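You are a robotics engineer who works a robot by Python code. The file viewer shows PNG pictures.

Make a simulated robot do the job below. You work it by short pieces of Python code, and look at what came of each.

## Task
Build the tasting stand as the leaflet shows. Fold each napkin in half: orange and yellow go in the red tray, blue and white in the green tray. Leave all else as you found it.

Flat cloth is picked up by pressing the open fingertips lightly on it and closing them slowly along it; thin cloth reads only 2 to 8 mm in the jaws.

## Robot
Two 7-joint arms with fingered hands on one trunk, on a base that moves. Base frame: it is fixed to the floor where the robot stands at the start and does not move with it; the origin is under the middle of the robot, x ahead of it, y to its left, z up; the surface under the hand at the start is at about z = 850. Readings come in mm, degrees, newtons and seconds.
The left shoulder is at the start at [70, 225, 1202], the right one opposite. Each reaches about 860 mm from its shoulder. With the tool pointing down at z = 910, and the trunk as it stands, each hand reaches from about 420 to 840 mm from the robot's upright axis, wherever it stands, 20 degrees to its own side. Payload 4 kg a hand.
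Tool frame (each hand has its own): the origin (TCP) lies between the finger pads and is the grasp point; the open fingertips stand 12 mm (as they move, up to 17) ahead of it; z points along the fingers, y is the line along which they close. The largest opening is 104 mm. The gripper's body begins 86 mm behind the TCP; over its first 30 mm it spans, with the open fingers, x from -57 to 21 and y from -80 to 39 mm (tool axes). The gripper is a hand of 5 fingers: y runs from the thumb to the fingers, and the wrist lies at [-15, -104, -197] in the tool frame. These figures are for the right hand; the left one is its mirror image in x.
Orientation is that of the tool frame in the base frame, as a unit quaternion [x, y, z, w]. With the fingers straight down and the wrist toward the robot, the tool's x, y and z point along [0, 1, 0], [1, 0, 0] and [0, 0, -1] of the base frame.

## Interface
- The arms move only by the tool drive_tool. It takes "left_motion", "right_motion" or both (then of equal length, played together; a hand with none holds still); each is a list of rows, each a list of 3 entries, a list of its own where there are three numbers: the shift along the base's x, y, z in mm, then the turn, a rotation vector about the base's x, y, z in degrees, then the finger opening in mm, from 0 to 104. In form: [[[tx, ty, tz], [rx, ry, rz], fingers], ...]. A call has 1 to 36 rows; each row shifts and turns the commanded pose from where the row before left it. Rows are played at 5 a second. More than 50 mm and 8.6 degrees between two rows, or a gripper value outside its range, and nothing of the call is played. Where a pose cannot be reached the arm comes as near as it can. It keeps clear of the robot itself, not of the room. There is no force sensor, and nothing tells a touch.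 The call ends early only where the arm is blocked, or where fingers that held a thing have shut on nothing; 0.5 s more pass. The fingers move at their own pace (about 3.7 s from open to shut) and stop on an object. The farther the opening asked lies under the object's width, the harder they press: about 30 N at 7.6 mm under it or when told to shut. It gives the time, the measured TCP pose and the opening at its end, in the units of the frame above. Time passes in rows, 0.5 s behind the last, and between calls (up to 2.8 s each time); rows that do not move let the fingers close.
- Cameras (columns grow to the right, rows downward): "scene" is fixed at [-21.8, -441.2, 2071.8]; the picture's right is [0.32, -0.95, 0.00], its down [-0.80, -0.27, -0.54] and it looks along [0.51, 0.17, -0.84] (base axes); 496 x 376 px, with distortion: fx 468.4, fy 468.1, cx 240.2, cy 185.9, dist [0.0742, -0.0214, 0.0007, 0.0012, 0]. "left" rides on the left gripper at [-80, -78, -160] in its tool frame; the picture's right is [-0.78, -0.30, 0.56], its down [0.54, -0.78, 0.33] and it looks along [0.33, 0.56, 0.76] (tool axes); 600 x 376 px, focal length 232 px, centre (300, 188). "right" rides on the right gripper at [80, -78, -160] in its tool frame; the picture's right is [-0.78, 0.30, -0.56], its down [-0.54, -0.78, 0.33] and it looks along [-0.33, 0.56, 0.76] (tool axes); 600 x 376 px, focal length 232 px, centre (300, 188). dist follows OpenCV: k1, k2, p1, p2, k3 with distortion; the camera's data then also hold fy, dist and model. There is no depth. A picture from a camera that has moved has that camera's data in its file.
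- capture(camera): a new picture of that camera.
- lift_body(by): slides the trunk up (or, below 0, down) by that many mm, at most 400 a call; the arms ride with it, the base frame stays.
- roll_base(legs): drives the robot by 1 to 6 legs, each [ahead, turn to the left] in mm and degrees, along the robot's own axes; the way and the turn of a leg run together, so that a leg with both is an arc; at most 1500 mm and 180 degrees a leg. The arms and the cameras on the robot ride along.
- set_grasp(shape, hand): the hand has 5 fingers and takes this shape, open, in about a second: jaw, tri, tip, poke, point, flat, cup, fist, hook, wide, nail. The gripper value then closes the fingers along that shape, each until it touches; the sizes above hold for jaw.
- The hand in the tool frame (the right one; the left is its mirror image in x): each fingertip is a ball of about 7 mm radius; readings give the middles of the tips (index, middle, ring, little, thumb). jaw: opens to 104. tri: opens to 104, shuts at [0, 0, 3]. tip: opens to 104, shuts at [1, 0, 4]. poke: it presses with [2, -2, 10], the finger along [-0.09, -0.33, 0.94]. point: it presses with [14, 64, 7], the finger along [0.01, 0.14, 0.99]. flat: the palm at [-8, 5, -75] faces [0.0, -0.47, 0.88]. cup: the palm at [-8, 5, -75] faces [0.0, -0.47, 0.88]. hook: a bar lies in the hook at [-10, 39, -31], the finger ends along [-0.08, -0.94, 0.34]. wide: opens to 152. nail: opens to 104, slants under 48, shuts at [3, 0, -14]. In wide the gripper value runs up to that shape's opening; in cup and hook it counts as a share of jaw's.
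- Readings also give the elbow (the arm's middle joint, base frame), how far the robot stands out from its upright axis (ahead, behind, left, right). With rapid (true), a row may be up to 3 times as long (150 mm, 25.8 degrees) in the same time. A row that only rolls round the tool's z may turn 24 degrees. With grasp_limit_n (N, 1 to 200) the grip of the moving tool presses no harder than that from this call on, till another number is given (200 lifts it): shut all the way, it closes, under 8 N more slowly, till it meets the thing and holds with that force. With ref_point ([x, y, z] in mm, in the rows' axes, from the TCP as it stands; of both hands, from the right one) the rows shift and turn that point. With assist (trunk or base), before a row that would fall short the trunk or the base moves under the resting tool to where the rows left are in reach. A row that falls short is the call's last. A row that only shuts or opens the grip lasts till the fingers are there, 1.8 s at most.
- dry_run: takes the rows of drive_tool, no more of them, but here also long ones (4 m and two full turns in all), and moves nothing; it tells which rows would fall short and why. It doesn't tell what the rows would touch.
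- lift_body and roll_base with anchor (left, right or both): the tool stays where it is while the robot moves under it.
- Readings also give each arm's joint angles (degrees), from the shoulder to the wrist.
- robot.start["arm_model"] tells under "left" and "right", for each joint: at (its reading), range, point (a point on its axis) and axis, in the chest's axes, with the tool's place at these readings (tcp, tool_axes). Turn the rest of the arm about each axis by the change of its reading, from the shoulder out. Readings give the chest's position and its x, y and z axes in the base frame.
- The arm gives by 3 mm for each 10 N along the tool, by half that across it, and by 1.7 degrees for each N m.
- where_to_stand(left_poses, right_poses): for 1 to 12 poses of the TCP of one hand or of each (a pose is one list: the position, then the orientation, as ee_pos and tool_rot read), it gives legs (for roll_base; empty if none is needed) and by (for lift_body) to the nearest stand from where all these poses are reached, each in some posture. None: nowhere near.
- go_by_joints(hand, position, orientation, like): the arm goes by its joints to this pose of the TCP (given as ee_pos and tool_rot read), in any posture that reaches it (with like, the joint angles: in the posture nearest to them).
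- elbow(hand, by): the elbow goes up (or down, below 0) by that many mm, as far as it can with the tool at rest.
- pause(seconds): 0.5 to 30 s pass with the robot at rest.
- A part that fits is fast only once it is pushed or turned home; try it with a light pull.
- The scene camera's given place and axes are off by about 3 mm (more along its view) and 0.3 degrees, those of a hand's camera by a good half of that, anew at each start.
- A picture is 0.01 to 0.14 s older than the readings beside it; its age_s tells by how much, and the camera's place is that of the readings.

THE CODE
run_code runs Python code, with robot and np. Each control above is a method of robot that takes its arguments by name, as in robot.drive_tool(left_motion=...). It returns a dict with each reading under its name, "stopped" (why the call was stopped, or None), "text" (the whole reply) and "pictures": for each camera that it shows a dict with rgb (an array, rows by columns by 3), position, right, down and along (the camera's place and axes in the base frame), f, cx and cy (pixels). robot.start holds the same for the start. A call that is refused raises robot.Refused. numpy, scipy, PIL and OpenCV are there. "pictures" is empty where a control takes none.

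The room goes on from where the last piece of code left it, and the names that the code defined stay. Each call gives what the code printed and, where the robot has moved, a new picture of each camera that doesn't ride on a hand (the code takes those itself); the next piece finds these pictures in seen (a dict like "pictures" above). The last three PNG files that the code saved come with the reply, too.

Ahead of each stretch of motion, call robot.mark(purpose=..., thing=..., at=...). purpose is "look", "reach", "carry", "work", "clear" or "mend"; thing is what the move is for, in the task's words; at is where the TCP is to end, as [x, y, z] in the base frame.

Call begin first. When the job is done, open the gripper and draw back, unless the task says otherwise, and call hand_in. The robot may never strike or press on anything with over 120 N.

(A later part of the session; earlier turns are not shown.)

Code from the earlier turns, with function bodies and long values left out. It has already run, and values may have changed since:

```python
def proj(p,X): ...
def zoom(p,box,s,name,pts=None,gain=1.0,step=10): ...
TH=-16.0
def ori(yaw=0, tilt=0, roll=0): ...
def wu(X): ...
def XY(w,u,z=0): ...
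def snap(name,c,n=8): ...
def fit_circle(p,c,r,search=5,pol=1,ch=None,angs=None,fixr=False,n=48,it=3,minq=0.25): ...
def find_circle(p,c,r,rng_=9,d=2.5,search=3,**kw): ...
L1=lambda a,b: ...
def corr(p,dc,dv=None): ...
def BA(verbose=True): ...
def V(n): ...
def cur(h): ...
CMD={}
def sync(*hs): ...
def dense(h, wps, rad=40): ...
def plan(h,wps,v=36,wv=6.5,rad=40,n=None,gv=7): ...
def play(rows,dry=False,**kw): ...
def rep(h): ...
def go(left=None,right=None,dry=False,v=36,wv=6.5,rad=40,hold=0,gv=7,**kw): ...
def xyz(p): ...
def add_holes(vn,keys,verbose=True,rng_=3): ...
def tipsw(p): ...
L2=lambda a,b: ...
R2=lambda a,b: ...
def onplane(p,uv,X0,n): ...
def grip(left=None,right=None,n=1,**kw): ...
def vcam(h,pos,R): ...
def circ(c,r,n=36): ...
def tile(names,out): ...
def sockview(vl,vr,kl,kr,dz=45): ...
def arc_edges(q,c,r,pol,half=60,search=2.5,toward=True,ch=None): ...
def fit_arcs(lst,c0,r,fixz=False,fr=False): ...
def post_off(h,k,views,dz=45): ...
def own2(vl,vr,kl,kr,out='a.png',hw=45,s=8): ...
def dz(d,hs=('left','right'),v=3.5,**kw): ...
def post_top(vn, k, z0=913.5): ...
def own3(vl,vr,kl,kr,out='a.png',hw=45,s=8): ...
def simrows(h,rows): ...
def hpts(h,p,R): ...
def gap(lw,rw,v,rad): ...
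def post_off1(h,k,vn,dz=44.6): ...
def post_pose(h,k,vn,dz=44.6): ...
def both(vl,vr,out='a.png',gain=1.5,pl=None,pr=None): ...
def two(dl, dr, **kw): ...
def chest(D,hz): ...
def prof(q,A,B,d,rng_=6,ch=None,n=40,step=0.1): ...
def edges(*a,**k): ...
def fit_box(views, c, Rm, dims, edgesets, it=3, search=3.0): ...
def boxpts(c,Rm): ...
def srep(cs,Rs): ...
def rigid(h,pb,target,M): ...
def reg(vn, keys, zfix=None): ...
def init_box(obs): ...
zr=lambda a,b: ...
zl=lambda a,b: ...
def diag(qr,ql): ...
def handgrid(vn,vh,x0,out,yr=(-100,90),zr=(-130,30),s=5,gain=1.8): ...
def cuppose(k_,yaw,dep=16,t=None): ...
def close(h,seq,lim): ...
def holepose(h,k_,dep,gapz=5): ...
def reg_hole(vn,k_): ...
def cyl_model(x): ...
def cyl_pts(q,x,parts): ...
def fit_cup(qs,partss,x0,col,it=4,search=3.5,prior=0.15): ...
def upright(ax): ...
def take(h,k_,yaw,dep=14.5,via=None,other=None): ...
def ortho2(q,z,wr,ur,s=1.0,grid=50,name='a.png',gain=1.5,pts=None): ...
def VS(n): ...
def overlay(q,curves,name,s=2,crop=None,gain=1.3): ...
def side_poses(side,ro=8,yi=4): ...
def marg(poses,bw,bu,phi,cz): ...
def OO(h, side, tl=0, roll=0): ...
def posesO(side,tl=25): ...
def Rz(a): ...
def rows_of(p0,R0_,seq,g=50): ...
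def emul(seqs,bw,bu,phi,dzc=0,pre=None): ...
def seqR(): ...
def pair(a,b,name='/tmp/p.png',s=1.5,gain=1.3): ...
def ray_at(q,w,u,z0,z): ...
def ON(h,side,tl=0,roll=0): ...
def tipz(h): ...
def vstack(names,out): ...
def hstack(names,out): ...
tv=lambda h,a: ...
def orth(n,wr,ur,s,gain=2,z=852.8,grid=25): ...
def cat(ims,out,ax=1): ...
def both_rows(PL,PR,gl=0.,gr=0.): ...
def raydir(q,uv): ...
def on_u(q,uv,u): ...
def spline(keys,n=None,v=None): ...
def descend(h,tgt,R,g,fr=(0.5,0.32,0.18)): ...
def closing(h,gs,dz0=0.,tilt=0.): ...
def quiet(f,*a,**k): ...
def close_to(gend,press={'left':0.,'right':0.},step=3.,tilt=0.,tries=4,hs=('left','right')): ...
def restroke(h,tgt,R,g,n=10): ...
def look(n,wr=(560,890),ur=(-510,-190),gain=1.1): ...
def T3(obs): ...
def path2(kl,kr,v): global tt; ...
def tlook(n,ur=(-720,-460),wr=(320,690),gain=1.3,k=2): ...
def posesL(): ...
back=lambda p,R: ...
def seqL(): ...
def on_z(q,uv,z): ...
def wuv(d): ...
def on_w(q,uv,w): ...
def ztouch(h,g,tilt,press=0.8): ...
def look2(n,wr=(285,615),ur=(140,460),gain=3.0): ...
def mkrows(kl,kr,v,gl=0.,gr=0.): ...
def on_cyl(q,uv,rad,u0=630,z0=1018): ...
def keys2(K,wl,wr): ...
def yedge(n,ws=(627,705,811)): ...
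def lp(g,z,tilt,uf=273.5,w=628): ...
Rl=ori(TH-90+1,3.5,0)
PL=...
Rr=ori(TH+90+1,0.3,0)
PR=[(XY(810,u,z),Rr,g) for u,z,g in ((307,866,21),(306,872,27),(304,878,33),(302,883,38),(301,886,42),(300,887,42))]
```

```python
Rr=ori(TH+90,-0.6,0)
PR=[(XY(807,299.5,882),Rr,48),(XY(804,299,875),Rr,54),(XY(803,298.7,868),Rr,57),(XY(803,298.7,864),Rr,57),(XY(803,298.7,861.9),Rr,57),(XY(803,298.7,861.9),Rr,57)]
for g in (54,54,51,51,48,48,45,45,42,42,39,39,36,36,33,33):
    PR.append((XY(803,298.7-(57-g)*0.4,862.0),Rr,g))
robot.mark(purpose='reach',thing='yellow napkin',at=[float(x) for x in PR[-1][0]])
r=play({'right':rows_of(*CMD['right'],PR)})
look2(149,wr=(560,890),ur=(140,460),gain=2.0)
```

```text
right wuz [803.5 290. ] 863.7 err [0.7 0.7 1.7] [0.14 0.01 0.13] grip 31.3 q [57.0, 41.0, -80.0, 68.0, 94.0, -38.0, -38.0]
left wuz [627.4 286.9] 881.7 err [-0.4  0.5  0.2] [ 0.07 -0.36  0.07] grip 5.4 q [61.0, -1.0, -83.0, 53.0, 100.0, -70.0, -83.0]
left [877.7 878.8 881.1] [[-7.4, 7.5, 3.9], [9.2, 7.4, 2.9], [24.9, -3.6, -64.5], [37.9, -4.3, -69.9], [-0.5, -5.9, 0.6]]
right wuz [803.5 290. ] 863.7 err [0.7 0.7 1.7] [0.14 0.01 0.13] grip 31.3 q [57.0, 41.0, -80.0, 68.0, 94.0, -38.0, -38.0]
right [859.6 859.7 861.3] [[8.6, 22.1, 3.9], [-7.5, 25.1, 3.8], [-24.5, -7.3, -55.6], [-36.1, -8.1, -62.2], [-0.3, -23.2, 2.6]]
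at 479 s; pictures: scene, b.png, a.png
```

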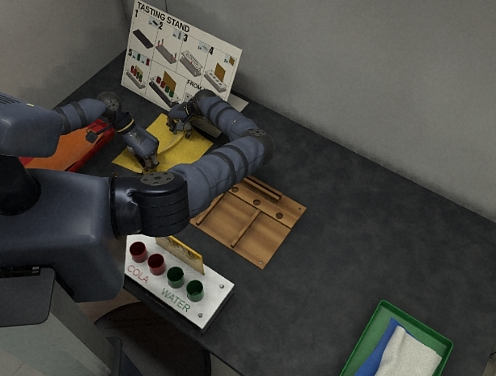

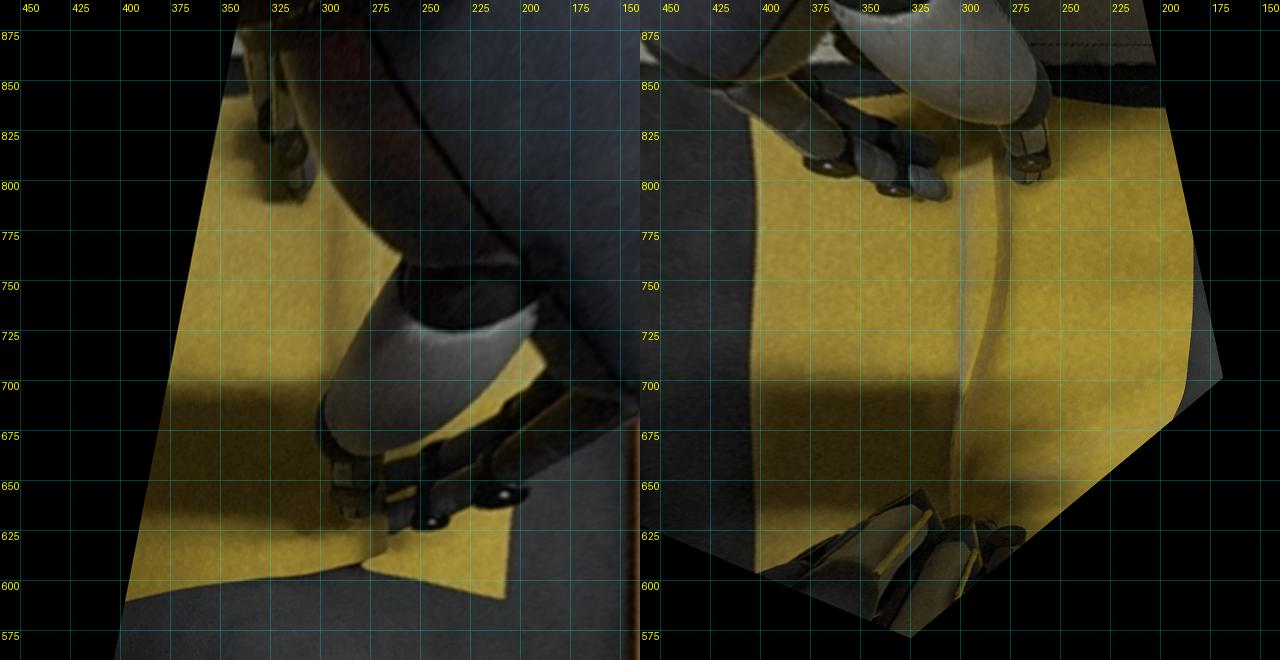

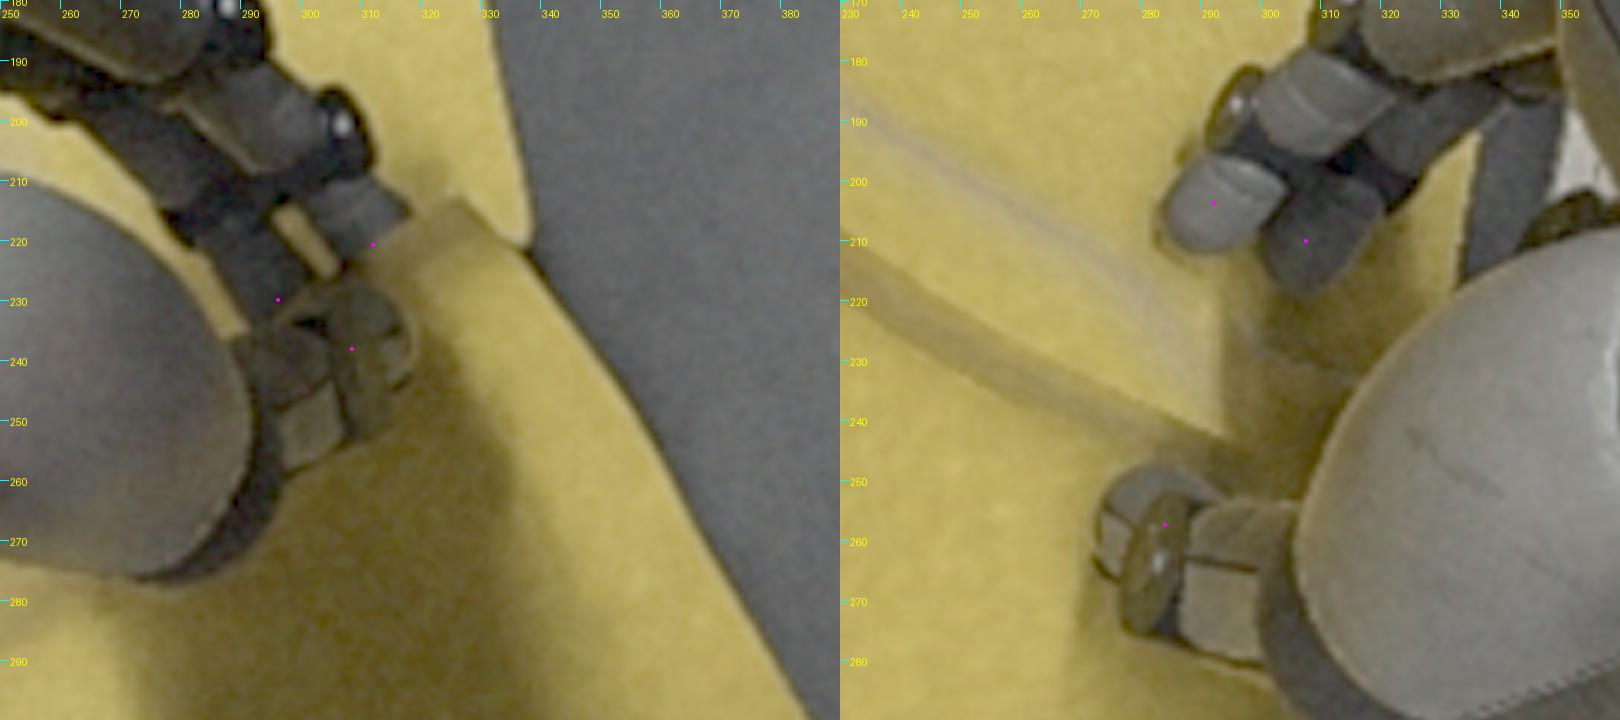

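```python
PR=[]
for g,t,z in ((30,-0.5,862.2),(30,-0.5,862.2),(27,-0.4,862.2),(27,-0.4,862.2),(24,-0.3,862.3),(24,-0.2,862.3),(21,0,862.4),(21,0,862.4),(18,0.3,862.4),(18,0.5,862.4),(15,0.8,862.5),(15,1,862.5),(12,1.2,862.6)):
    PR.append((XY(803,298.7-(57-g)*0.4,z),ori(TH+90,t,0),g))
PR+=[(XY(803,280,862.7),ori(TH+90,1.5,0),0)]*5
robot.mark(purpose='reach',thing='yellow napkin',at=[float(x) for x in PR[-1][0]])
r=play({'right':rows_of(*CMD['right'],PR)},grasp_limit_n=12)
look2(150,wr=(560,890),ur=(140,460),gain=2.0)
```

```text
right wuz [804.2 279.6] 862.5 err [ 1.  -0.7 -0.2] [-0.1   0.11  0.02] grip 7.1 q [56.0, 44.0, -78.0, 70.0, 96.0, -37.0, -40.0]
left wuz [627.8 286.9] 881.5 err [-0.   0.4  0. ] [ 0.08 -0.24  0.07] grip 5.4 q [61.0, -1.0, -83.0, 53.0, 100.0, -70.0, -83.0]
left [877.6 878.6 880.9] [[-7.4, 7.5, 3.9], [9.2, 7.4, 2.9], [24.9, -3.6, -64.5], [37.9, -4.3, -69.9], [-0.5, -5.9, 0.6]]
right wuz [804.2 279.6] 862.5 err [ 1.  -0.7 -0.2] [-0.1   0.11  0.02] grip 7.1 q [56.0, 44.0, -78.0, 70.0, 96.0, -37.0, -40.0]
right [859.9 860.2 861.2] [[7.1, 9.1, 2.8], [-8.6, 8.0, 2.5], [-24.8, -5.5, -65.0], [-36.4, -5.8, -69.1], [1.5, -4.4, 1.2]]
at 483 s; pictures: scene, b.png, a.png
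```

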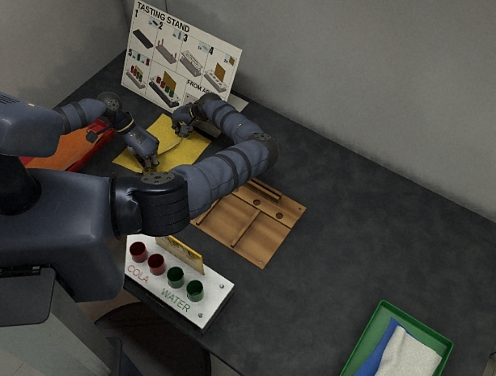

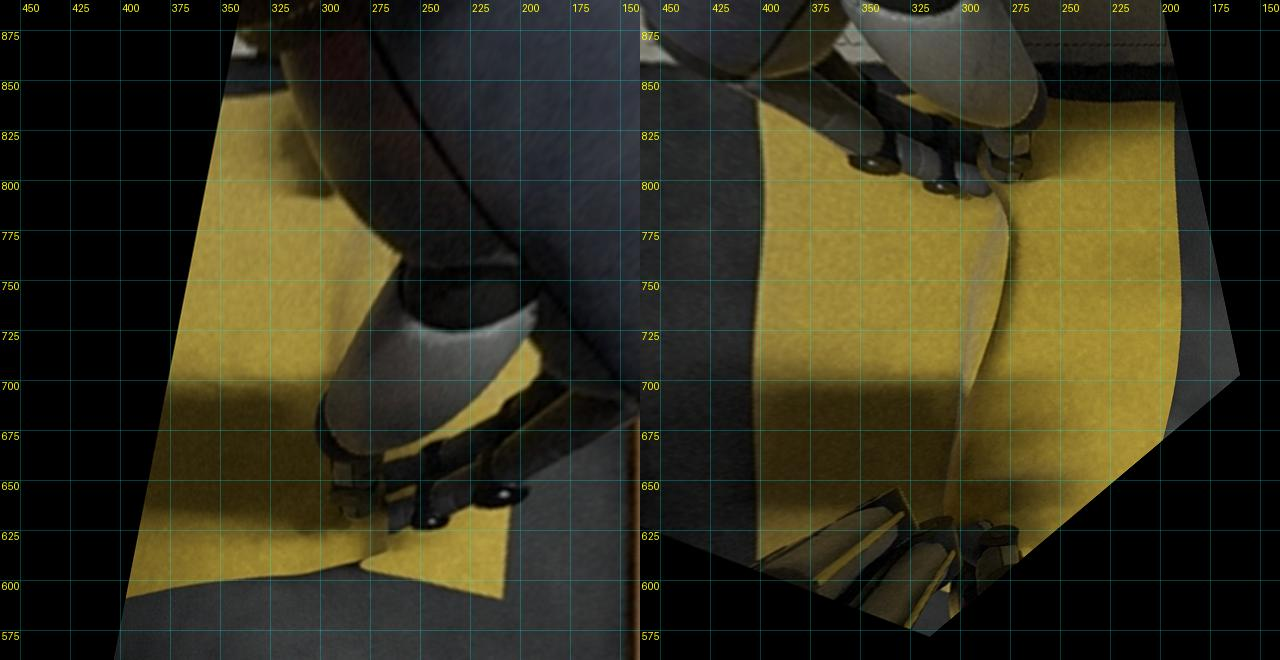

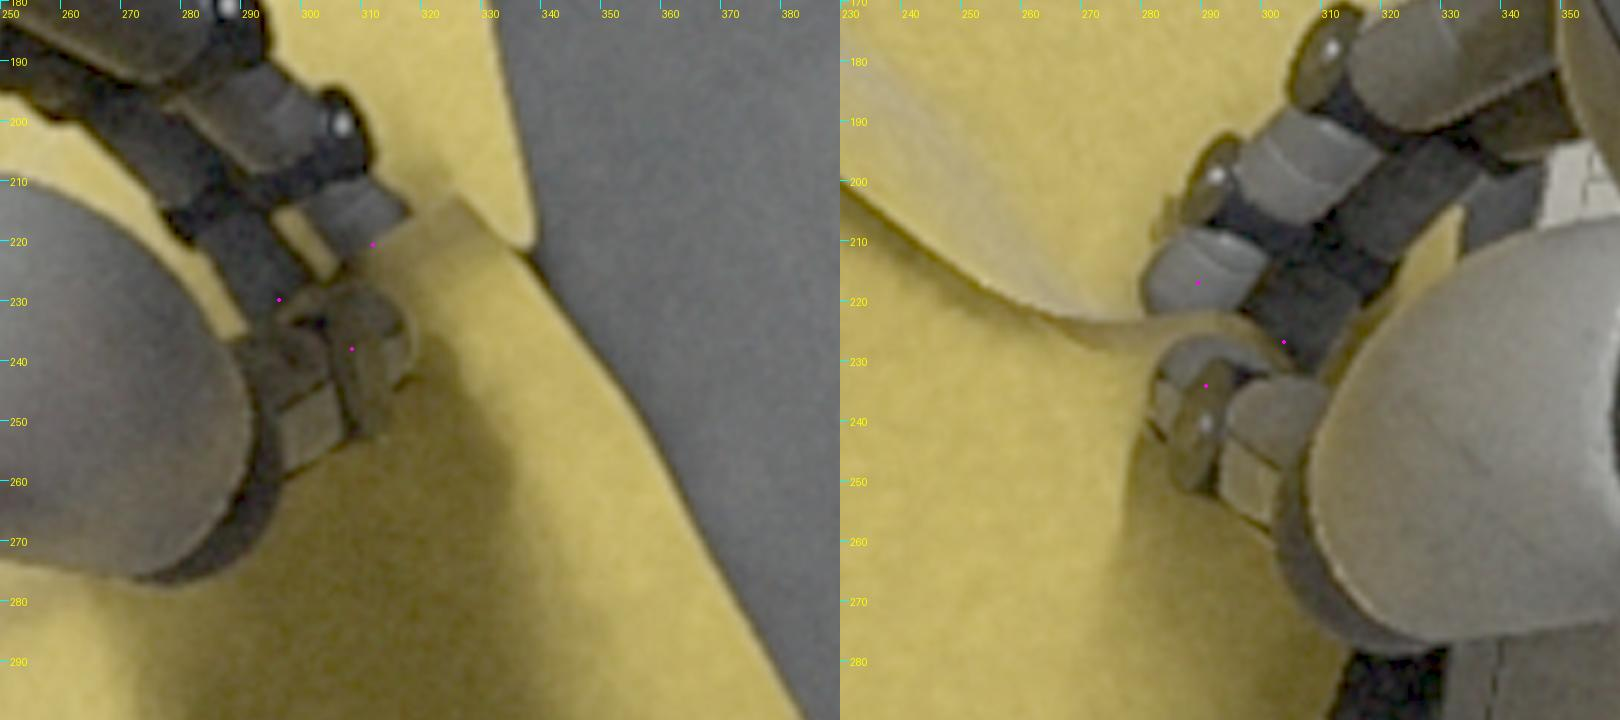

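```python
kl=[[628,286.5,881.5,0,1],[628,287,886,0,1],[625,290,910,0,1],[602,305,972,0,0],[540,372,1020,1,0],[458,468,1024,3,0],[432,491,1004,4,0]]
kr=[[803.5,280,862.7,1.5,0],[803.7,281,874,1.5,0],[801.2,286,906,1,0],[778.5,303,972,0,0],[716.5,372,1020,-1,0],[634.5,468,1024,-3,0],[608.5,491,1004,-4,0]]
rows,a,b=mkrows(kl,kr,[4,9,16,24,27,14])
print(len(a),np.round(np.linalg.norm(a[:,:3]-b[:,:3],axis=1),1))
r=play(rows,dry=True)
# rest of the way, coarse
PL=[(XY(*k[:3]),ori(TH-90,k[3],0),0) for k in kl[2:]+[[432,520,965,5],[432,560,920,6],[432,598,882,6],[432,622,897,4],[432,625,950,0]]]
PR=[(XY(*k[:3]),ori(TH+90,k[3],0),0) for k in kr[2:]+[[608.5,520,965,-5],[608.5,560,920,-7],[608.5,598,882,-8],[608.5,622,897,-4],[608.5,625,950,0]]]
r=play(both_rows(PL,PR),dry=True)
q=V('137l'); print('table left edge',on_z(q,(528,243),850),on_z(q,(333,320),850),on_z(q,(240,360),850))
q=V('139r'); print(on_z(q,(330,120),850),on_z(q,(230,85),850),on_z(q,(300,150),850))
zoom(V('139r'),(180,40,380,200),5,'/tmp/a.png',gain=2.2)
```

```text
23 [176.6 176.4 176.2 176.1 176.1 176.2 176.4 176.4 176.5 176.5 176.5 176.5
 176.5 176.5 176.5 176.5 176.5 176.5 176.5 176.5 176.5 176.5 176.5]
every row is in reach
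left fingertips at the last pose, as now bent (base frame): [[540.0, 348.0, 1001.0], [556.0, 343.0, 1002.0], [576.0, 355.0, 1069.0], [588.0, 353.0, 1074.0], [551.0, 360.0, 1003.0]]
right fingertips at the last pose, as now bent (base frame): [[716.0, 314.0, 1000.0], [732.0, 308.0, 1000.0], [745.0, 295.0, 1069.0], [756.0, 292.0, 1074.0], [719.0, 300.0, 1003.0]]
right hand would fall short: row 8, 9, 10 (row 8: the arm would meet the robot's body; short by 20.0 mm and 0.0 degrees; the last pose is in reach with the trunk moved by -50.0 mm; with assist the robot looks for a place from which the rows are in reach)
left fingertips at the last pose, as now bent (base frame): [[577.0, 477.0, 946.0], [593.0, 472.0, 947.0], [612.0, 480.0, 1015.0], [624.0, 477.0, 1020.0], [588.0, 489.0, 949.0]]
right fingertips at the last pose, as now bent (base frame): [[752.0, 443.0, 946.0], [769.0, 438.0, 946.0], [780.0, 420.0, 1014.0], [792.0, 417.0, 1019.0], [756.0, 429.0, 948.0]]
table left edge [306.6 723.9 850. ] [556.4 720.1 850. ] [750.3 721.8 850. ]
[703.9 855.8 850. ] [503.  732.3 850. ] [658.6 705.7 850. ]
at 483 s; pictures: scene, a.png
```

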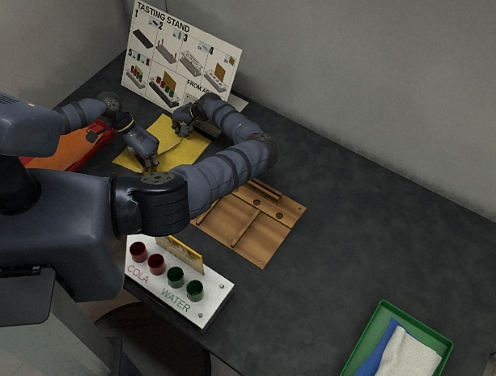

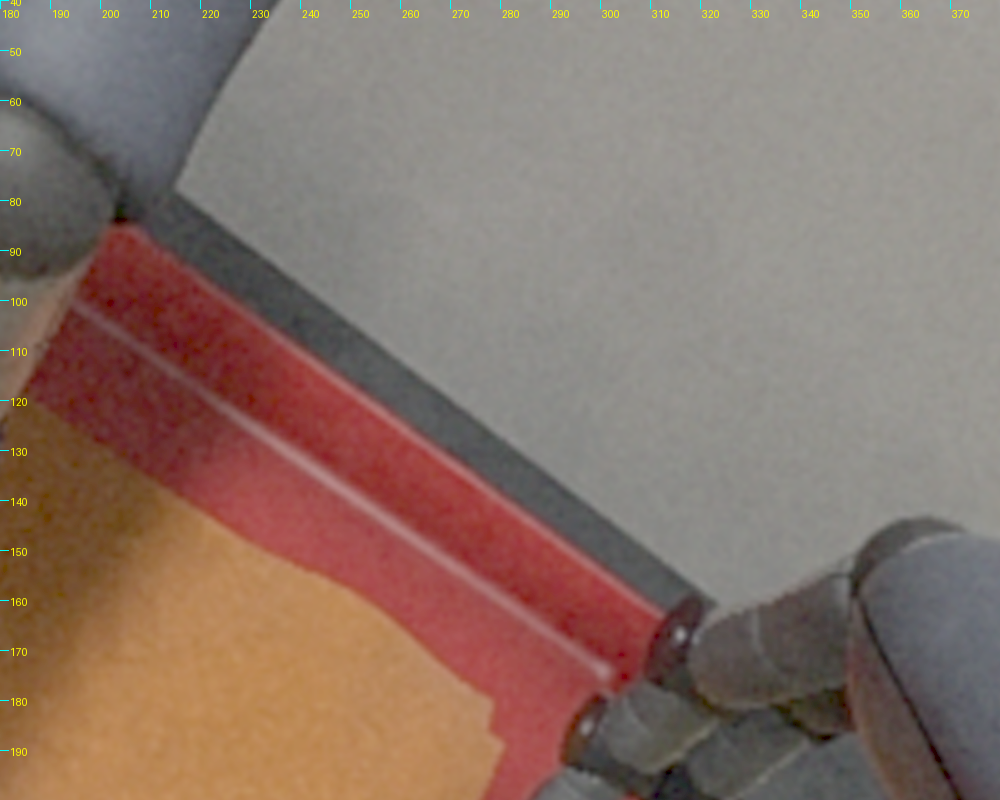

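```python
def tail(tr,yawr=0,uend=598):
    PL=[(XY(*k[:3]),ori(TH-90,k[3],0),0) for k in kl[2:]+[[432,520,965,5],[432,560,920,6],[432,uend,882,6],[432,uend+24,897,4],[432,uend+24,950,0]]]
    PR=[(XY(*k[:3]),ori(TH+90+(yawr if i>4 else 0),k[3],0),0) for i,k in enumerate(kr[2:]+[[608.5,520,965,tr/2],[608.5,560,920,tr],[608.5,uend,882,tr],[608.5,uend+24,897,tr],[608.5,uend+24,950,tr]])]
    return PL,PR
for tr in (0,5,10):
    PL,PR=tail(tr); print(tr,robot.dry_run(**{h+'_motion':v for h,v in both_rows(PL,PR).items()})['text'].split('\n')[0])
for dz in (-40,-60,-90):
  for tr in (-6,0):
    PL,PR=tail(tr)
    PL=[(p-[0,0,dz*(1 if i>=4 else 0)],R,g) for i,(p,R,g) in enumerate(PL)]; PR=[(p-[0,0,dz*(1 if i>=4 else 0)],R,g) for i,(p,R,g) in enumerate(PR)]
    print(dz,tr,robot.dry_run(**{h+'_motion':v for h,v in both_rows(PL,PR).items()})['text'].split('\n')[0])
```

```text
0 right hand would fall short: row 9, 10 (row 9: the arm is stretched; short by 25.0 mm and 0.0 degrees; another posture of the arm reaches the last pose; with assist the robot looks for a place from which the rows are in reach)
5 right hand would fall short: row 9 (row 9: the arm is stretched; short by 5.0 mm and 0.0 degrees; another posture of the arm reaches the last pose; with assist the robot looks for a place from which the rows are in reach)
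10 every row is in reach
-40 -6 right hand would fall short: row 9, 10 (row 9: the arm is stretched; short by 29.0 mm and 0.0 degrees; the last pose is in reach with the trunk moved by -100.0 mm; with assist the robot looks for a place from which the rows are in reach)
-40 0 right hand would fall short: row 9 (row 9: the arm would meet the robot's body; short by 4.0 mm and 0.0 degrees; another posture of the arm reaches the last pose; with assist the robot looks for a place from which the rows are in reach)
-60 -6 right hand would fall short: row 9, 10 (row 9: the arm would meet the robot's body; short by 21.0 mm and 0.0 degrees; the last pose is in reach with the trunk moved by -50.0 mm; with assist the robot looks for a place from which the rows are in reach)
-60 0 every row is in reach
-90 -6 right hand would fall short: row 9, 10 (row 9: the arm would meet the robot's body; short by 12.0 mm and 0.0 degrees; the last pose is in reach with the trunk moved by -50.0 mm; with assist the robot looks for a place from which the rows are in reach)
-90 0 every row is in reach
at 483 s; pictures: scene
```

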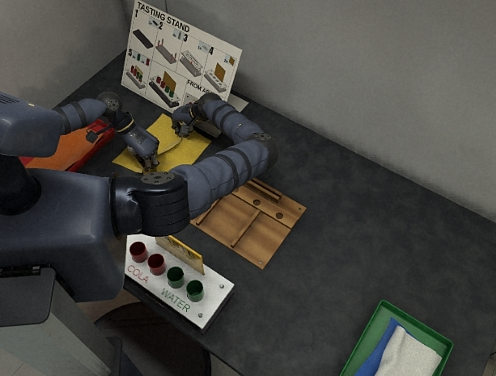

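```python
kl=[[628,286.5,881.5,0,1],[628,287,886,0,1],[625,290,910,0,1],[602,305,975,0,0],[540,372,1024,0,0],[458,470,1028,0,0],[432,498,1012,0,0]]
kr=[[803.5,280,862.7,1.5,0],[803.7,281,874,1.5,0],[801.2,286,906,1.5,0],[778.5,303,975,2,0],[716.5,372,1024,4,0],[634.5,470,1028,6,0],[608.5,498,1012,7,0]]
rows,a,b=mkrows(kl,kr,[4,9,16,24,27,14])
r=play(rows,dry=True)
if 'every row' in r['text']:
    robot.mark(purpose='carry',thing='yellow napkin',at=[float(x) for x in XY(432,498,1012)])
    r=play(rows)
    snap('151l','left',6);snap('151r','right',6)
    q=V('151l'); print(wu(q['position']),q['position'][2]); zoom(q,(190,140,440,340),5,'/tmp/a.png',gain=1.6,pts=proj(q,tipsw(q)))
    q=V('151r'); print(wu(q['position']),q['position'][2]); zoom(q,(0,90,340,330),4,'/tmp/b.png',gain=1.6,pts=proj(q,tipsw(q)))
```

```text
every row is in reach
left fingertips at the last pose, as now bent (base frame): [[542.0, 355.0, 1008.0], [558.0, 350.0, 1009.0], [577.0, 357.0, 1077.0], [589.0, 355.0, 1082.0], [553.0, 366.0, 1011.0]]
right fingertips at the last pose, as now bent (base frame): [[718.0, 321.0, 1009.0], [734.0, 316.0, 1009.0], [743.0, 290.0, 1075.0], [755.0, 286.0, 1080.0], [721.0, 307.0, 1010.0]]
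left wuz [430.7 498.9] 1011.8 err [-1.   1.3 -0.2] [-0.03 -0.23  0.13] grip 5.3 q [66.0, 47.0, -74.0, 94.0, 110.0, -86.0, -86.0]
right wuz [608.7 498.3] 1011.8 err [ 0.3  0.2 -0.2] [ 0.04 -0.17 -0.14] grip 7.0 q [71.0, 20.0, -83.0, 86.0, 58.0, -46.0, 20.0]
[350.1 575. ] 1172.9382369462269
[529.7 402.6] 1158.893142371557
at 489 s; pictures: scene, a.png, b.png
```

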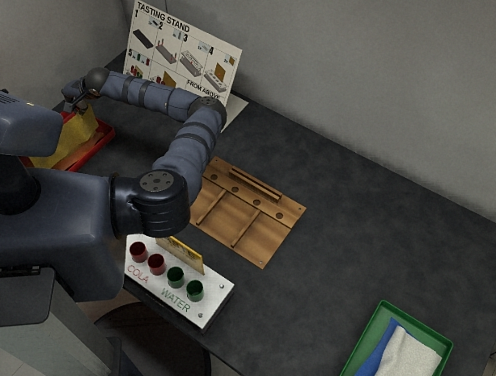

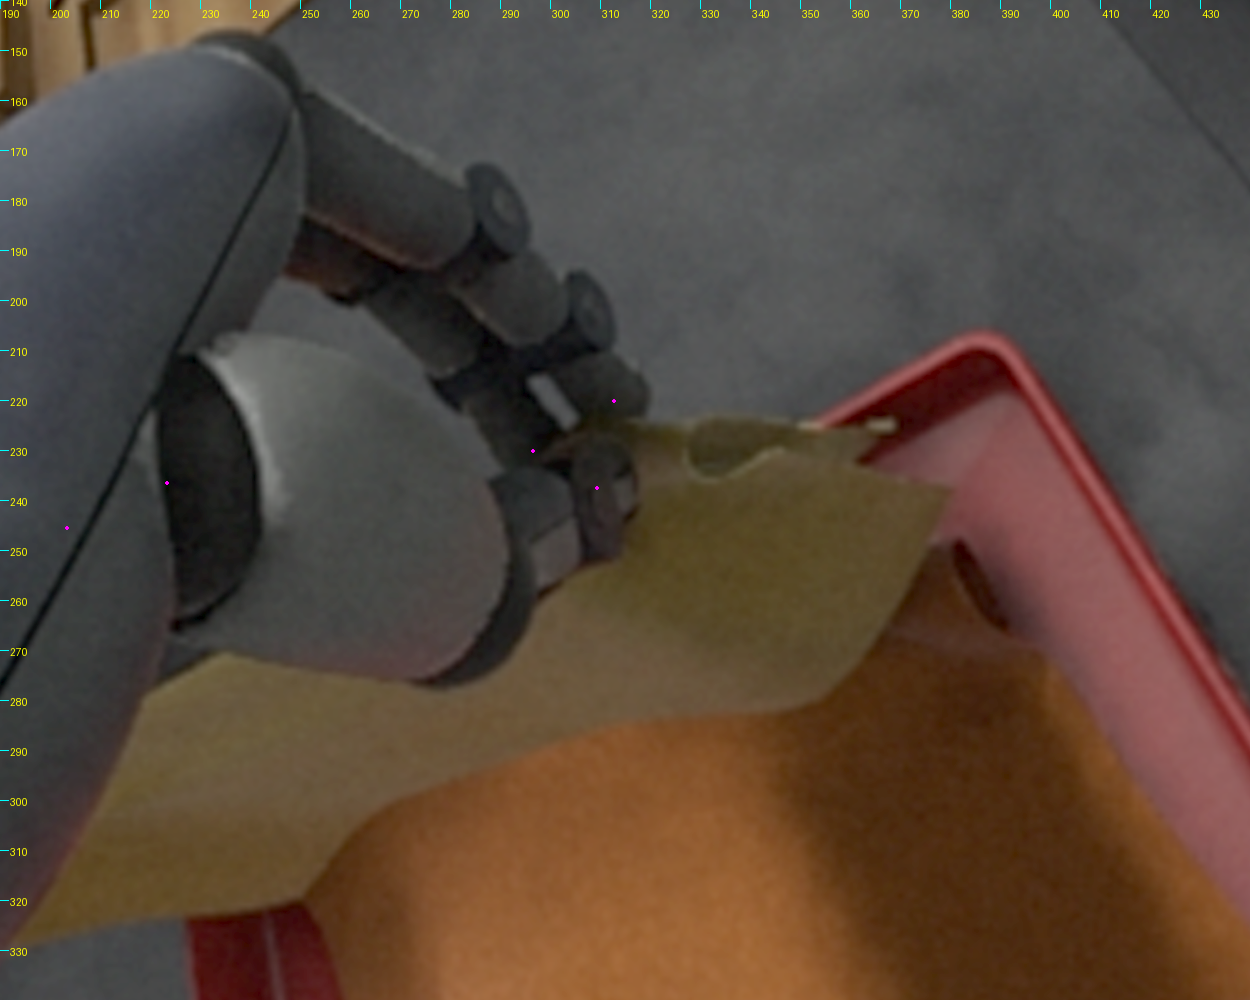

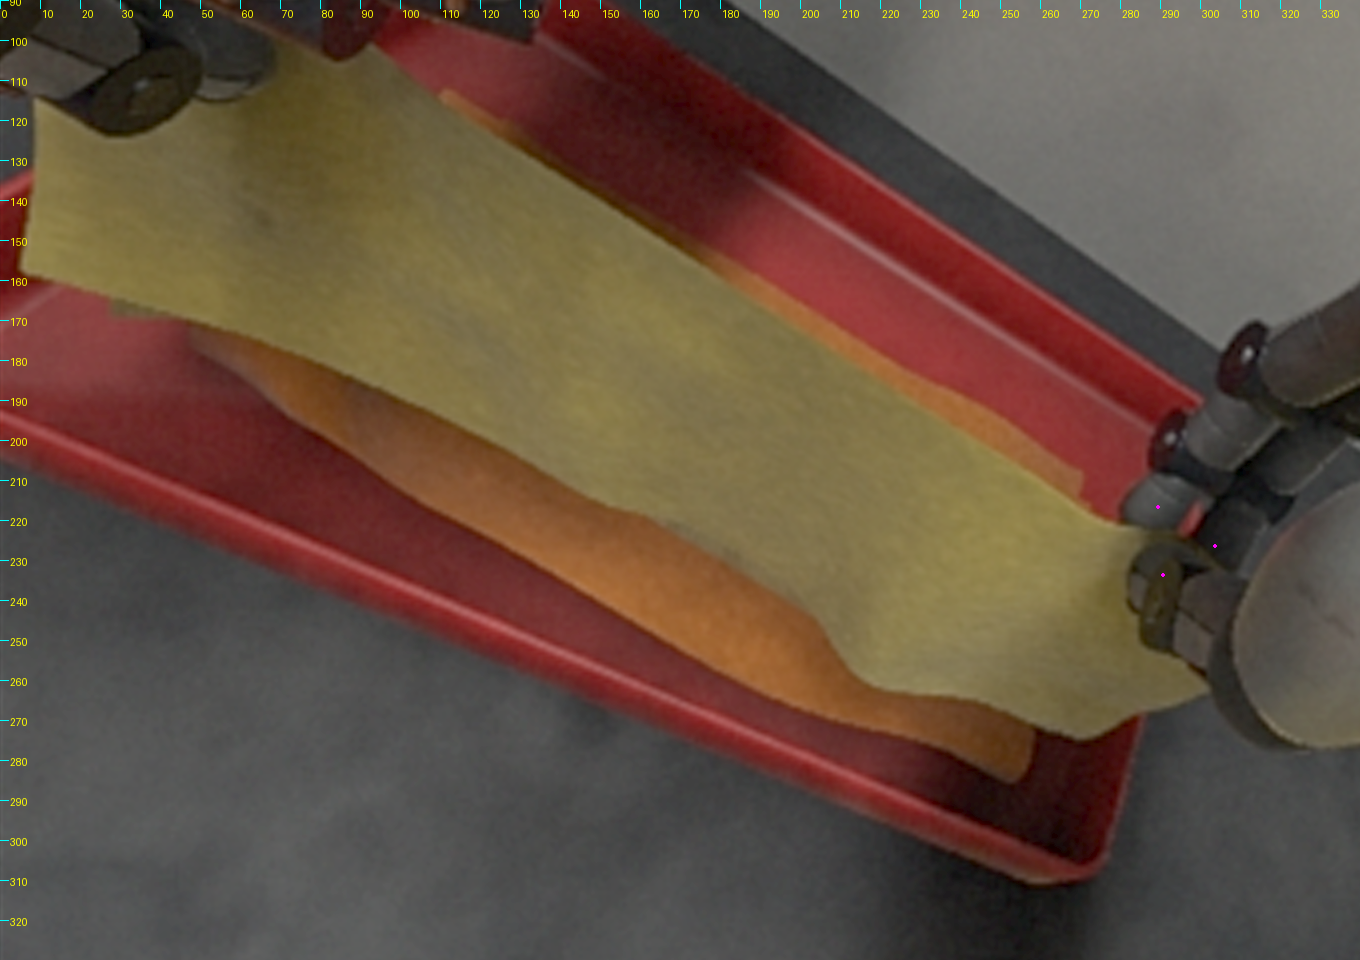

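```python
L,R_=V('151l'),V('151r')
print('long',T3([(L,np.array((380,238.))),(R_,np.array((27.5,168.)))]))
print('short',T3([(L,np.array((369,224.5))),(R_,np.array((5,158.)))]))
for uv in [(5,158),(50,170),(100,190),(150,216),(200,242),(218,262),(245,265),(270,274),(287,268)]: print('R short',uv,on_cyl(R_,uv,97,498.5,1009))
for uv in [(380,238),(368,263),(352,280),(315,284),(280,296),(262,305),(250,320)]: print('L long',uv,on_cyl(L,uv,122,498.5,1009))
snap('151s','scene',6); zoom(VS('151s'),(0,70,130,190),7,'/tmp/c.png',gain=2.0)
```

```text
long (array([402.2, 494.5]), np.float64(882.0), array([ 0.2, -0.5,  0.2, -0. ]))
short (array([401.2, 484.1]), np.float64(911.4), array([-0.1,  0.2, -0.1,  0. ]))
R short (5, 158) [402. 484. 913.]
R short (50, 170) [427. 491. 912.]
R short (100, 190) [463. 494. 912.]
R short (150, 216) [508. 493. 912.]
R short (200, 242) [560. 492. 912.]
R short (218, 262) [586. 481. 914.]
R short (245, 265) [614. 491. 912.]
R short (270, 274) [647. 494. 912.]
R short (287, 268) [666. 510. 913.]
L long (380, 238) [402. 496. 887.]
L long (368, 263) [428. 516. 888.]
L long (352, 280) [454. 526. 890.]
L long (315, 284) [505. 511. 888.]
L long (280, 296) [565. 504. 887.]
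L long (262, 305) [601. 504. 887.]
L long (250, 320) [628. 516. 888.]
at 489 s; pictures: c.png
```

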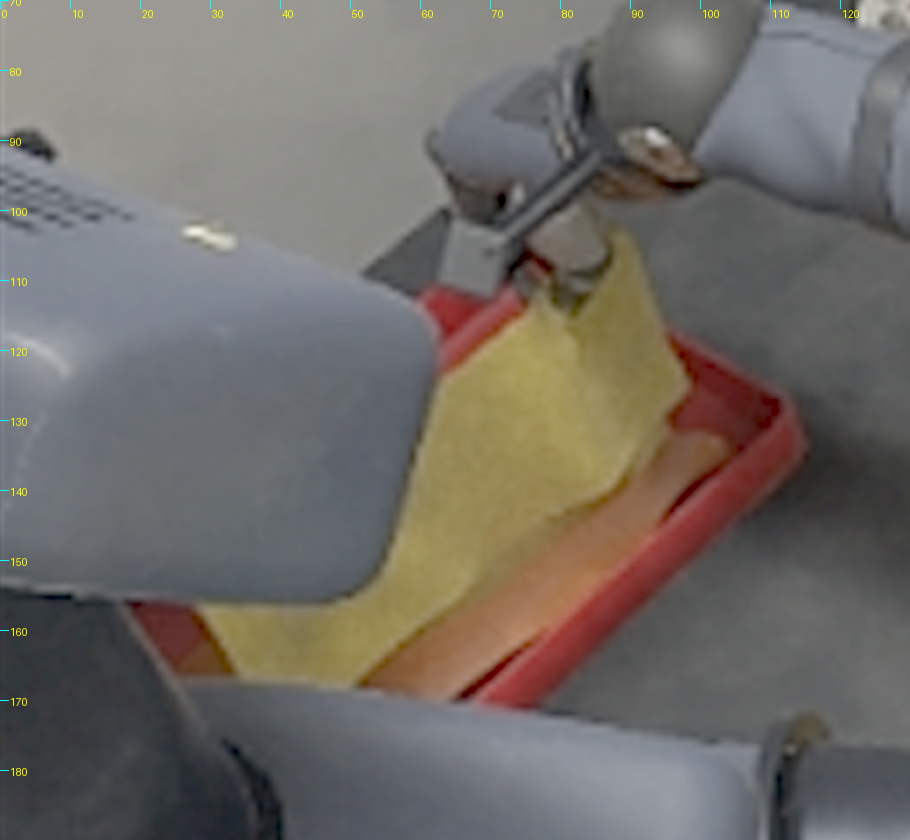

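```python
K=[[0,498.5,1012,7,0],[0,488,1002,7,0],[0,492,996,7,0],[0,504,986,7,0],[0,513,976,8,0]]
kl,kr=keys2(K,432,608.5)
rows,a,b=mkrows(kl,kr,[7,7,8,7])
K2=K+[[0,513,966,8,0],[0,560,920,10,0],[0,603,883,13,-2],[0,612,889,14,-2],[0,626,899,16,-3],[0,626,940,18,-4]]
PL=[(XY(432,k[1],k[2]),ori(TH-90,k[4],0),0) for k in K2];PR=[(XY(608.5,k[1],k[2]),ori(TH+90,k[3],0),0) for k in K2]
r=play(both_rows(PL,PR),dry=True)
if 'every row' in r['text']:
    robot.mark(purpose='work',thing='yellow napkin',at=[float(x) for x in XY(432,513,976)])
    r=play(rows)
    snap('152l','left',6);snap('152r','right',6)
    q=V('152l'); zoom(q,(190,140,440,340),5,'/tmp/a.png',gain=1.8,pts=proj(q,tipsw(q)))
    q=V('152r'); zoom(q,(0,90,340,330),4,'/tmp/b.png',gain=1.8,pts=proj(q,tipsw(q)))
```

```text
every row is in reach
left fingertips at the last pose, as now bent (base frame): [[577.0, 478.0, 936.0], [594.0, 475.0, 936.0], [611.0, 476.0, 1005.0], [623.0, 473.0, 1010.0], [588.0, 489.0, 939.0]]
right fingertips at the last pose, as now bent (base frame): [[753.0, 445.0, 939.0], [769.0, 439.0, 939.0], [776.0, 403.0, 1000.0], [786.0, 397.0, 1004.0], [756.0, 430.0, 937.0]]
left wuz [431.6 513.2] 975.9 err [-0.4  0.3 -0.1] [-0.02 -0.11  0.13] grip 4.9 q [64.0, 46.0, -76.0, 88.0, 110.0, -84.0, -91.0]
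right wuz [609.9 512.4] 975.3 err [ 1.2 -1.  -0.7] [-0.37 -0.09 -0.14] grip 7.0 q [68.0, 17.0, -84.0, 80.0, 57.0, -42.0, 17.0]
at 492 s; pictures: scene, a.png, b.png
```

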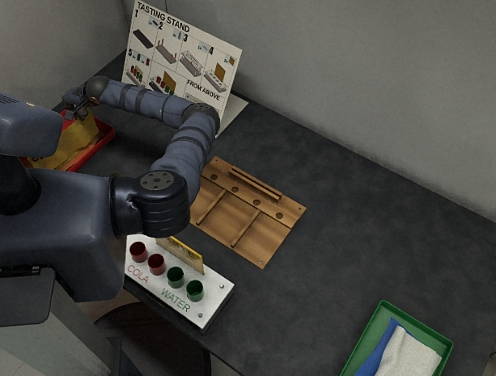

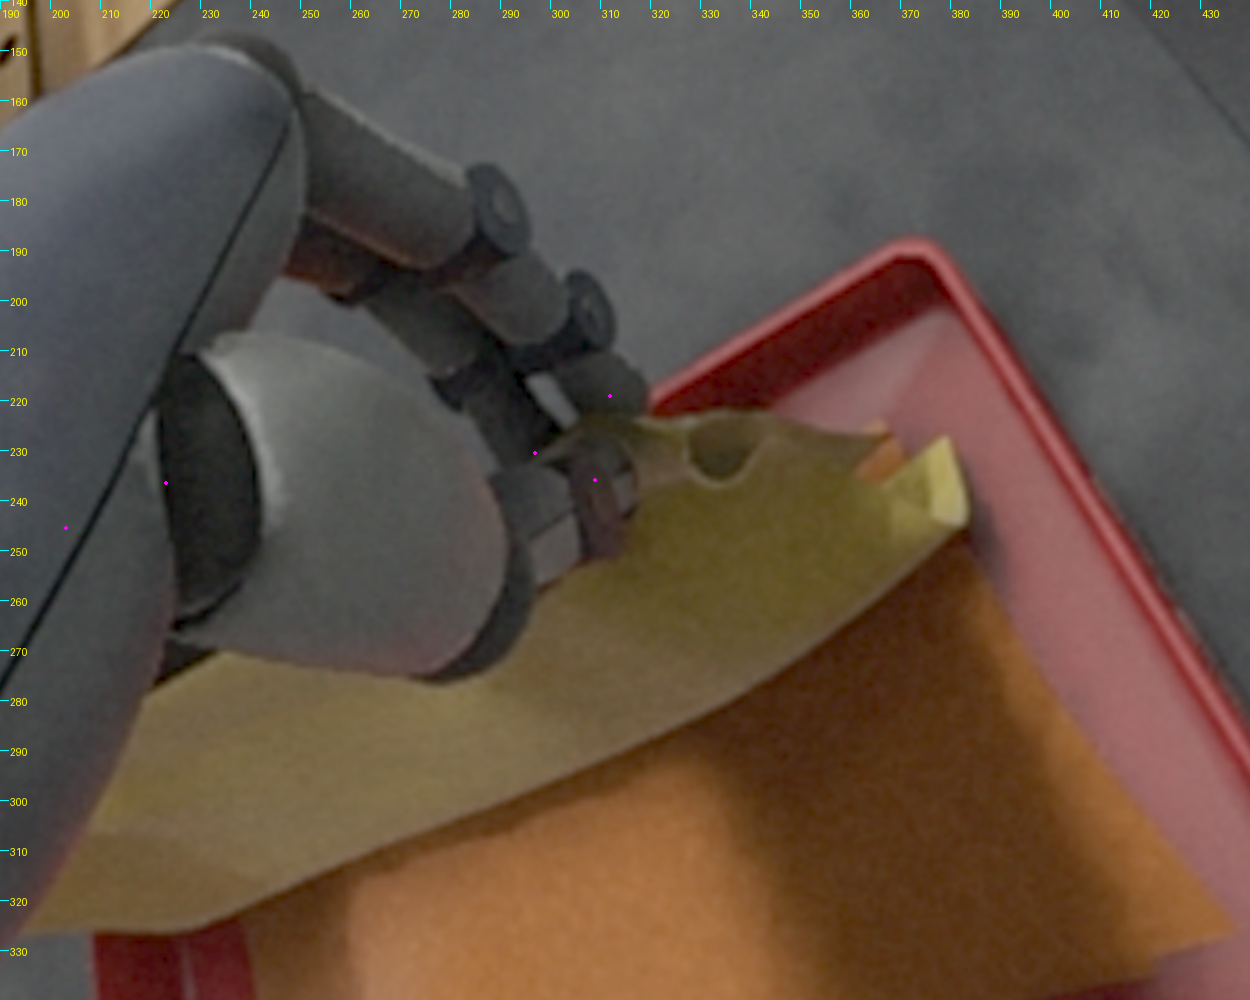

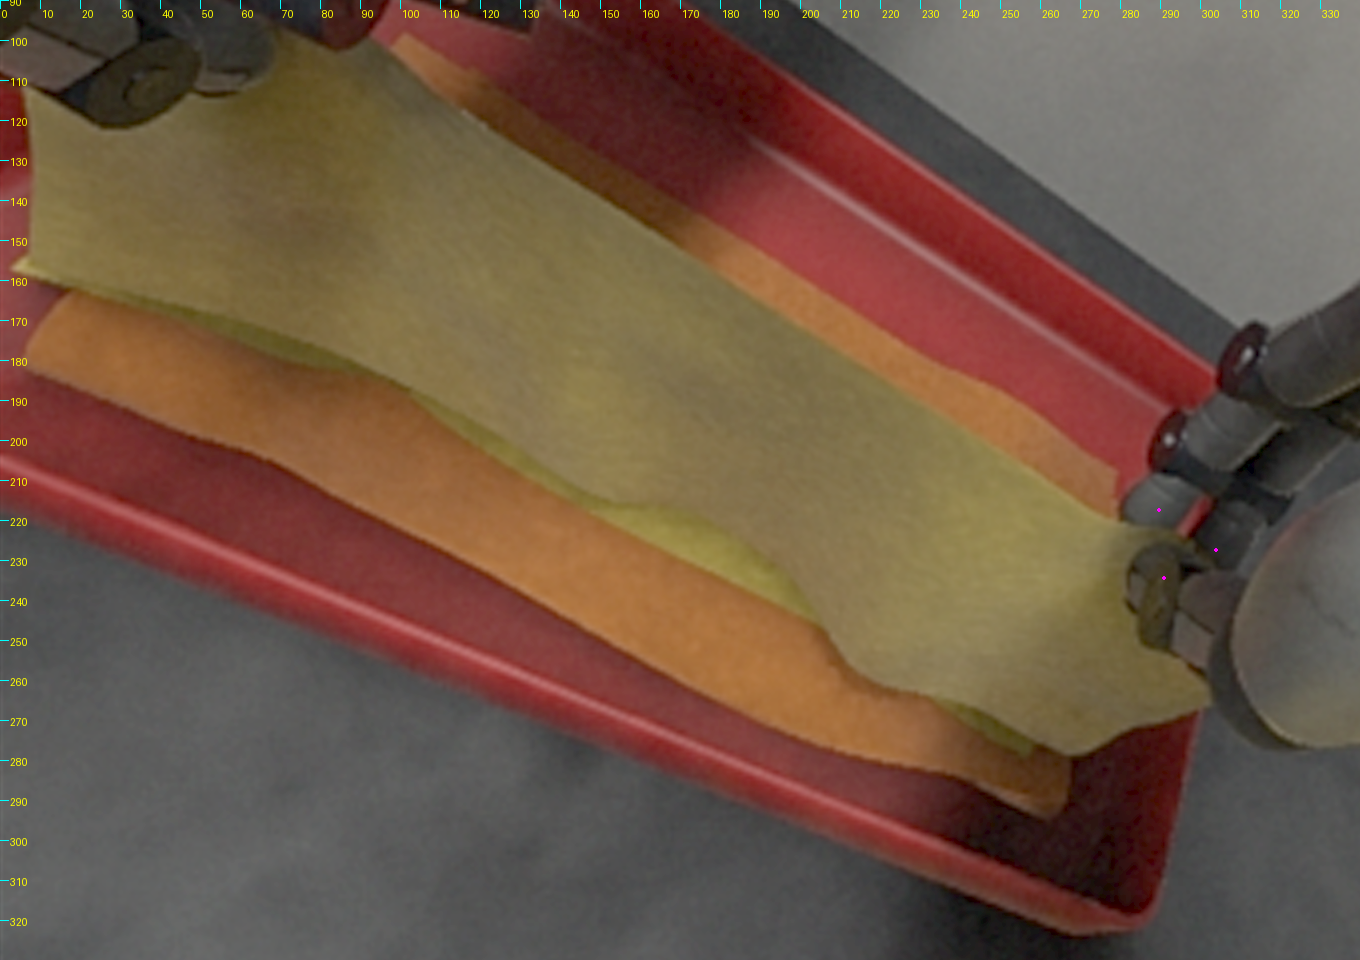

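```python
L,R_=V('152l'),V('152r')
print('long',T3([(L,np.array((379.5,227.5))),(R_,np.array((2.5,157.)))]))
print('short',T3([(L,np.array((368.5,227))),(R_,np.array((7,158.)))]))
print('orange tube end',T3([(L,np.array((366,224))),(R_,np.array((6.5,178.)))]))
for uv in [(30,163),(75,181),(103,190),(150,218),(200,245),(235,266),(257,278)]: print('long edge',uv,on_z(R_,uv,866),on_z(R_,uv,872))
for uv in [(7,158),(50,169),(100,186),(150,215),(175,218),(200,240),(218,261),(245,269),(268,278),(287,270)]: print('short',uv,on_z(R_,uv,876))
for uv in [(383,244),(360,264),(330,283),(290,300),(260,312),(235,324)]: print('bend',uv,on_z(L,uv,866))
```

```text
long (array([394.8, 503.3]), np.float64(863.7), array([ 0., -0.,  0., -0.]))
short (array([403.1, 500.2]), np.float64(875.4), array([ 0.1, -0.5,  0.2, -0. ]))
orange tube end (array([407.5, 490.9]), np.float64(860.9), array([ 0., -0.,  0., -0.]))
long edge (30, 163) [410.4 507.7 866. ] [413.3 505.5 872. ]
long edge (75, 181) [442.1 510.7 866. ] [444.2 508.5 872. ]
long edge (103, 190) [462.7 514.6 866. ] [464.2 512.3 872. ]
long edge (150, 218) [509.1 510.5 866. ] [509.6 508.2 872. ]
long edge (200, 245) [563.8 508.1 866. ] [563.  505.9 872. ]
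long edge (235, 266) [608.2 504.1 866. ] [606.3 502.  872. ]
long edge (257, 278) [637.9 502.6 866. ] [635.4 500.6 872. ]
short (7, 158) [403.4 499.9 876. ]
short (50, 169) [427.  506.8 876. ]
short (100, 186) [461.3 512.7 876. ]
short (150, 215) [508.4 509.3 876. ]
short (175, 218) [528.2 517.7 876. ]
short (200, 240) [560.1 509.  876. ]
short (218, 261) [586.2 497.8 876. ]
short (245, 269) [616.9 502.4 876. ]
short (268, 278) [646.6 504.4 876. ]
short (287, 270) [667.9 523.1 876. ]
bend (383, 244) [399.9 522.3 866. ]
bend (360, 264) [434.1 530.6 866. ]
bend (330, 283) [478.2 535.  866. ]
bend (290, 300) [540.6 532.5 866. ]
bend (260, 312) [594.2 529.5 866. ]
bend (235, 324) [645.1 529.1 866. ]
at 492 s; pictures: none, as the robot has not moved
```

```python
K=[[0,513,976,8,0],[0,519,966,8,0],[0,529,955,9,0],[0,567,920,11,0],[0,596,897,13,-1],[0,612,885,14,-2]]
kl,kr=keys2(K,432,608.5)
rows,a,b=mkrows(kl,kr,[7,11,14,13,8])
K2=K+[[0,618,890,15,-3],[0,626,898,16,-4],[0,632,906,18,-5],[0,630,940,18,-5]]
PL=[(XY(432,k[1],k[2]),ori(TH-90,k[4],0),0) for k in K2];PR=[(XY(608.5,k[1],k[2]),ori(TH+90,k[3],0),0) for k in K2]
r=play(both_rows(PL,PR),dry=True)
if 'every row' in r['text']:
    robot.mark(purpose='work',thing='yellow napkin',at=[float(x) for x in XY(432,612,885)])
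    r=play(rows)
    tlook(153,ur=(440,700),wr=(350,710))
```

```text
every row is in reach
left fingertips at the last pose, as now bent (base frame): [[578.0, 482.0, 936.0], [595.0, 478.0, 936.0], [612.0, 479.0, 1005.0], [624.0, 476.0, 1010.0], [589.0, 492.0, 939.0]]
right fingertips at the last pose, as now bent (base frame): [[755.0, 448.0, 939.0], [771.0, 443.0, 939.0], [777.0, 406.0, 1000.0], [788.0, 401.0, 1004.0], [758.0, 434.0, 937.0]]
left wuz [431.1 613. ] 884.9 err [-0.6  1.2 -0.1] [ 0.07 -0.08  0.13] grip 4.8 q [60.0, 38.0, -76.0, 58.0, 106.0, -87.0, -115.0]
right wuz [609.6 611.6] 884.3 err [ 1.  -0.7 -0.7] [-0.2  -0.01  0.24] grip 6.5 q [60.0, -8.0, -82.0, 34.0, 79.0, -23.0, -20.0]
at 495 s; pictures: scene, p.png, b.png
```

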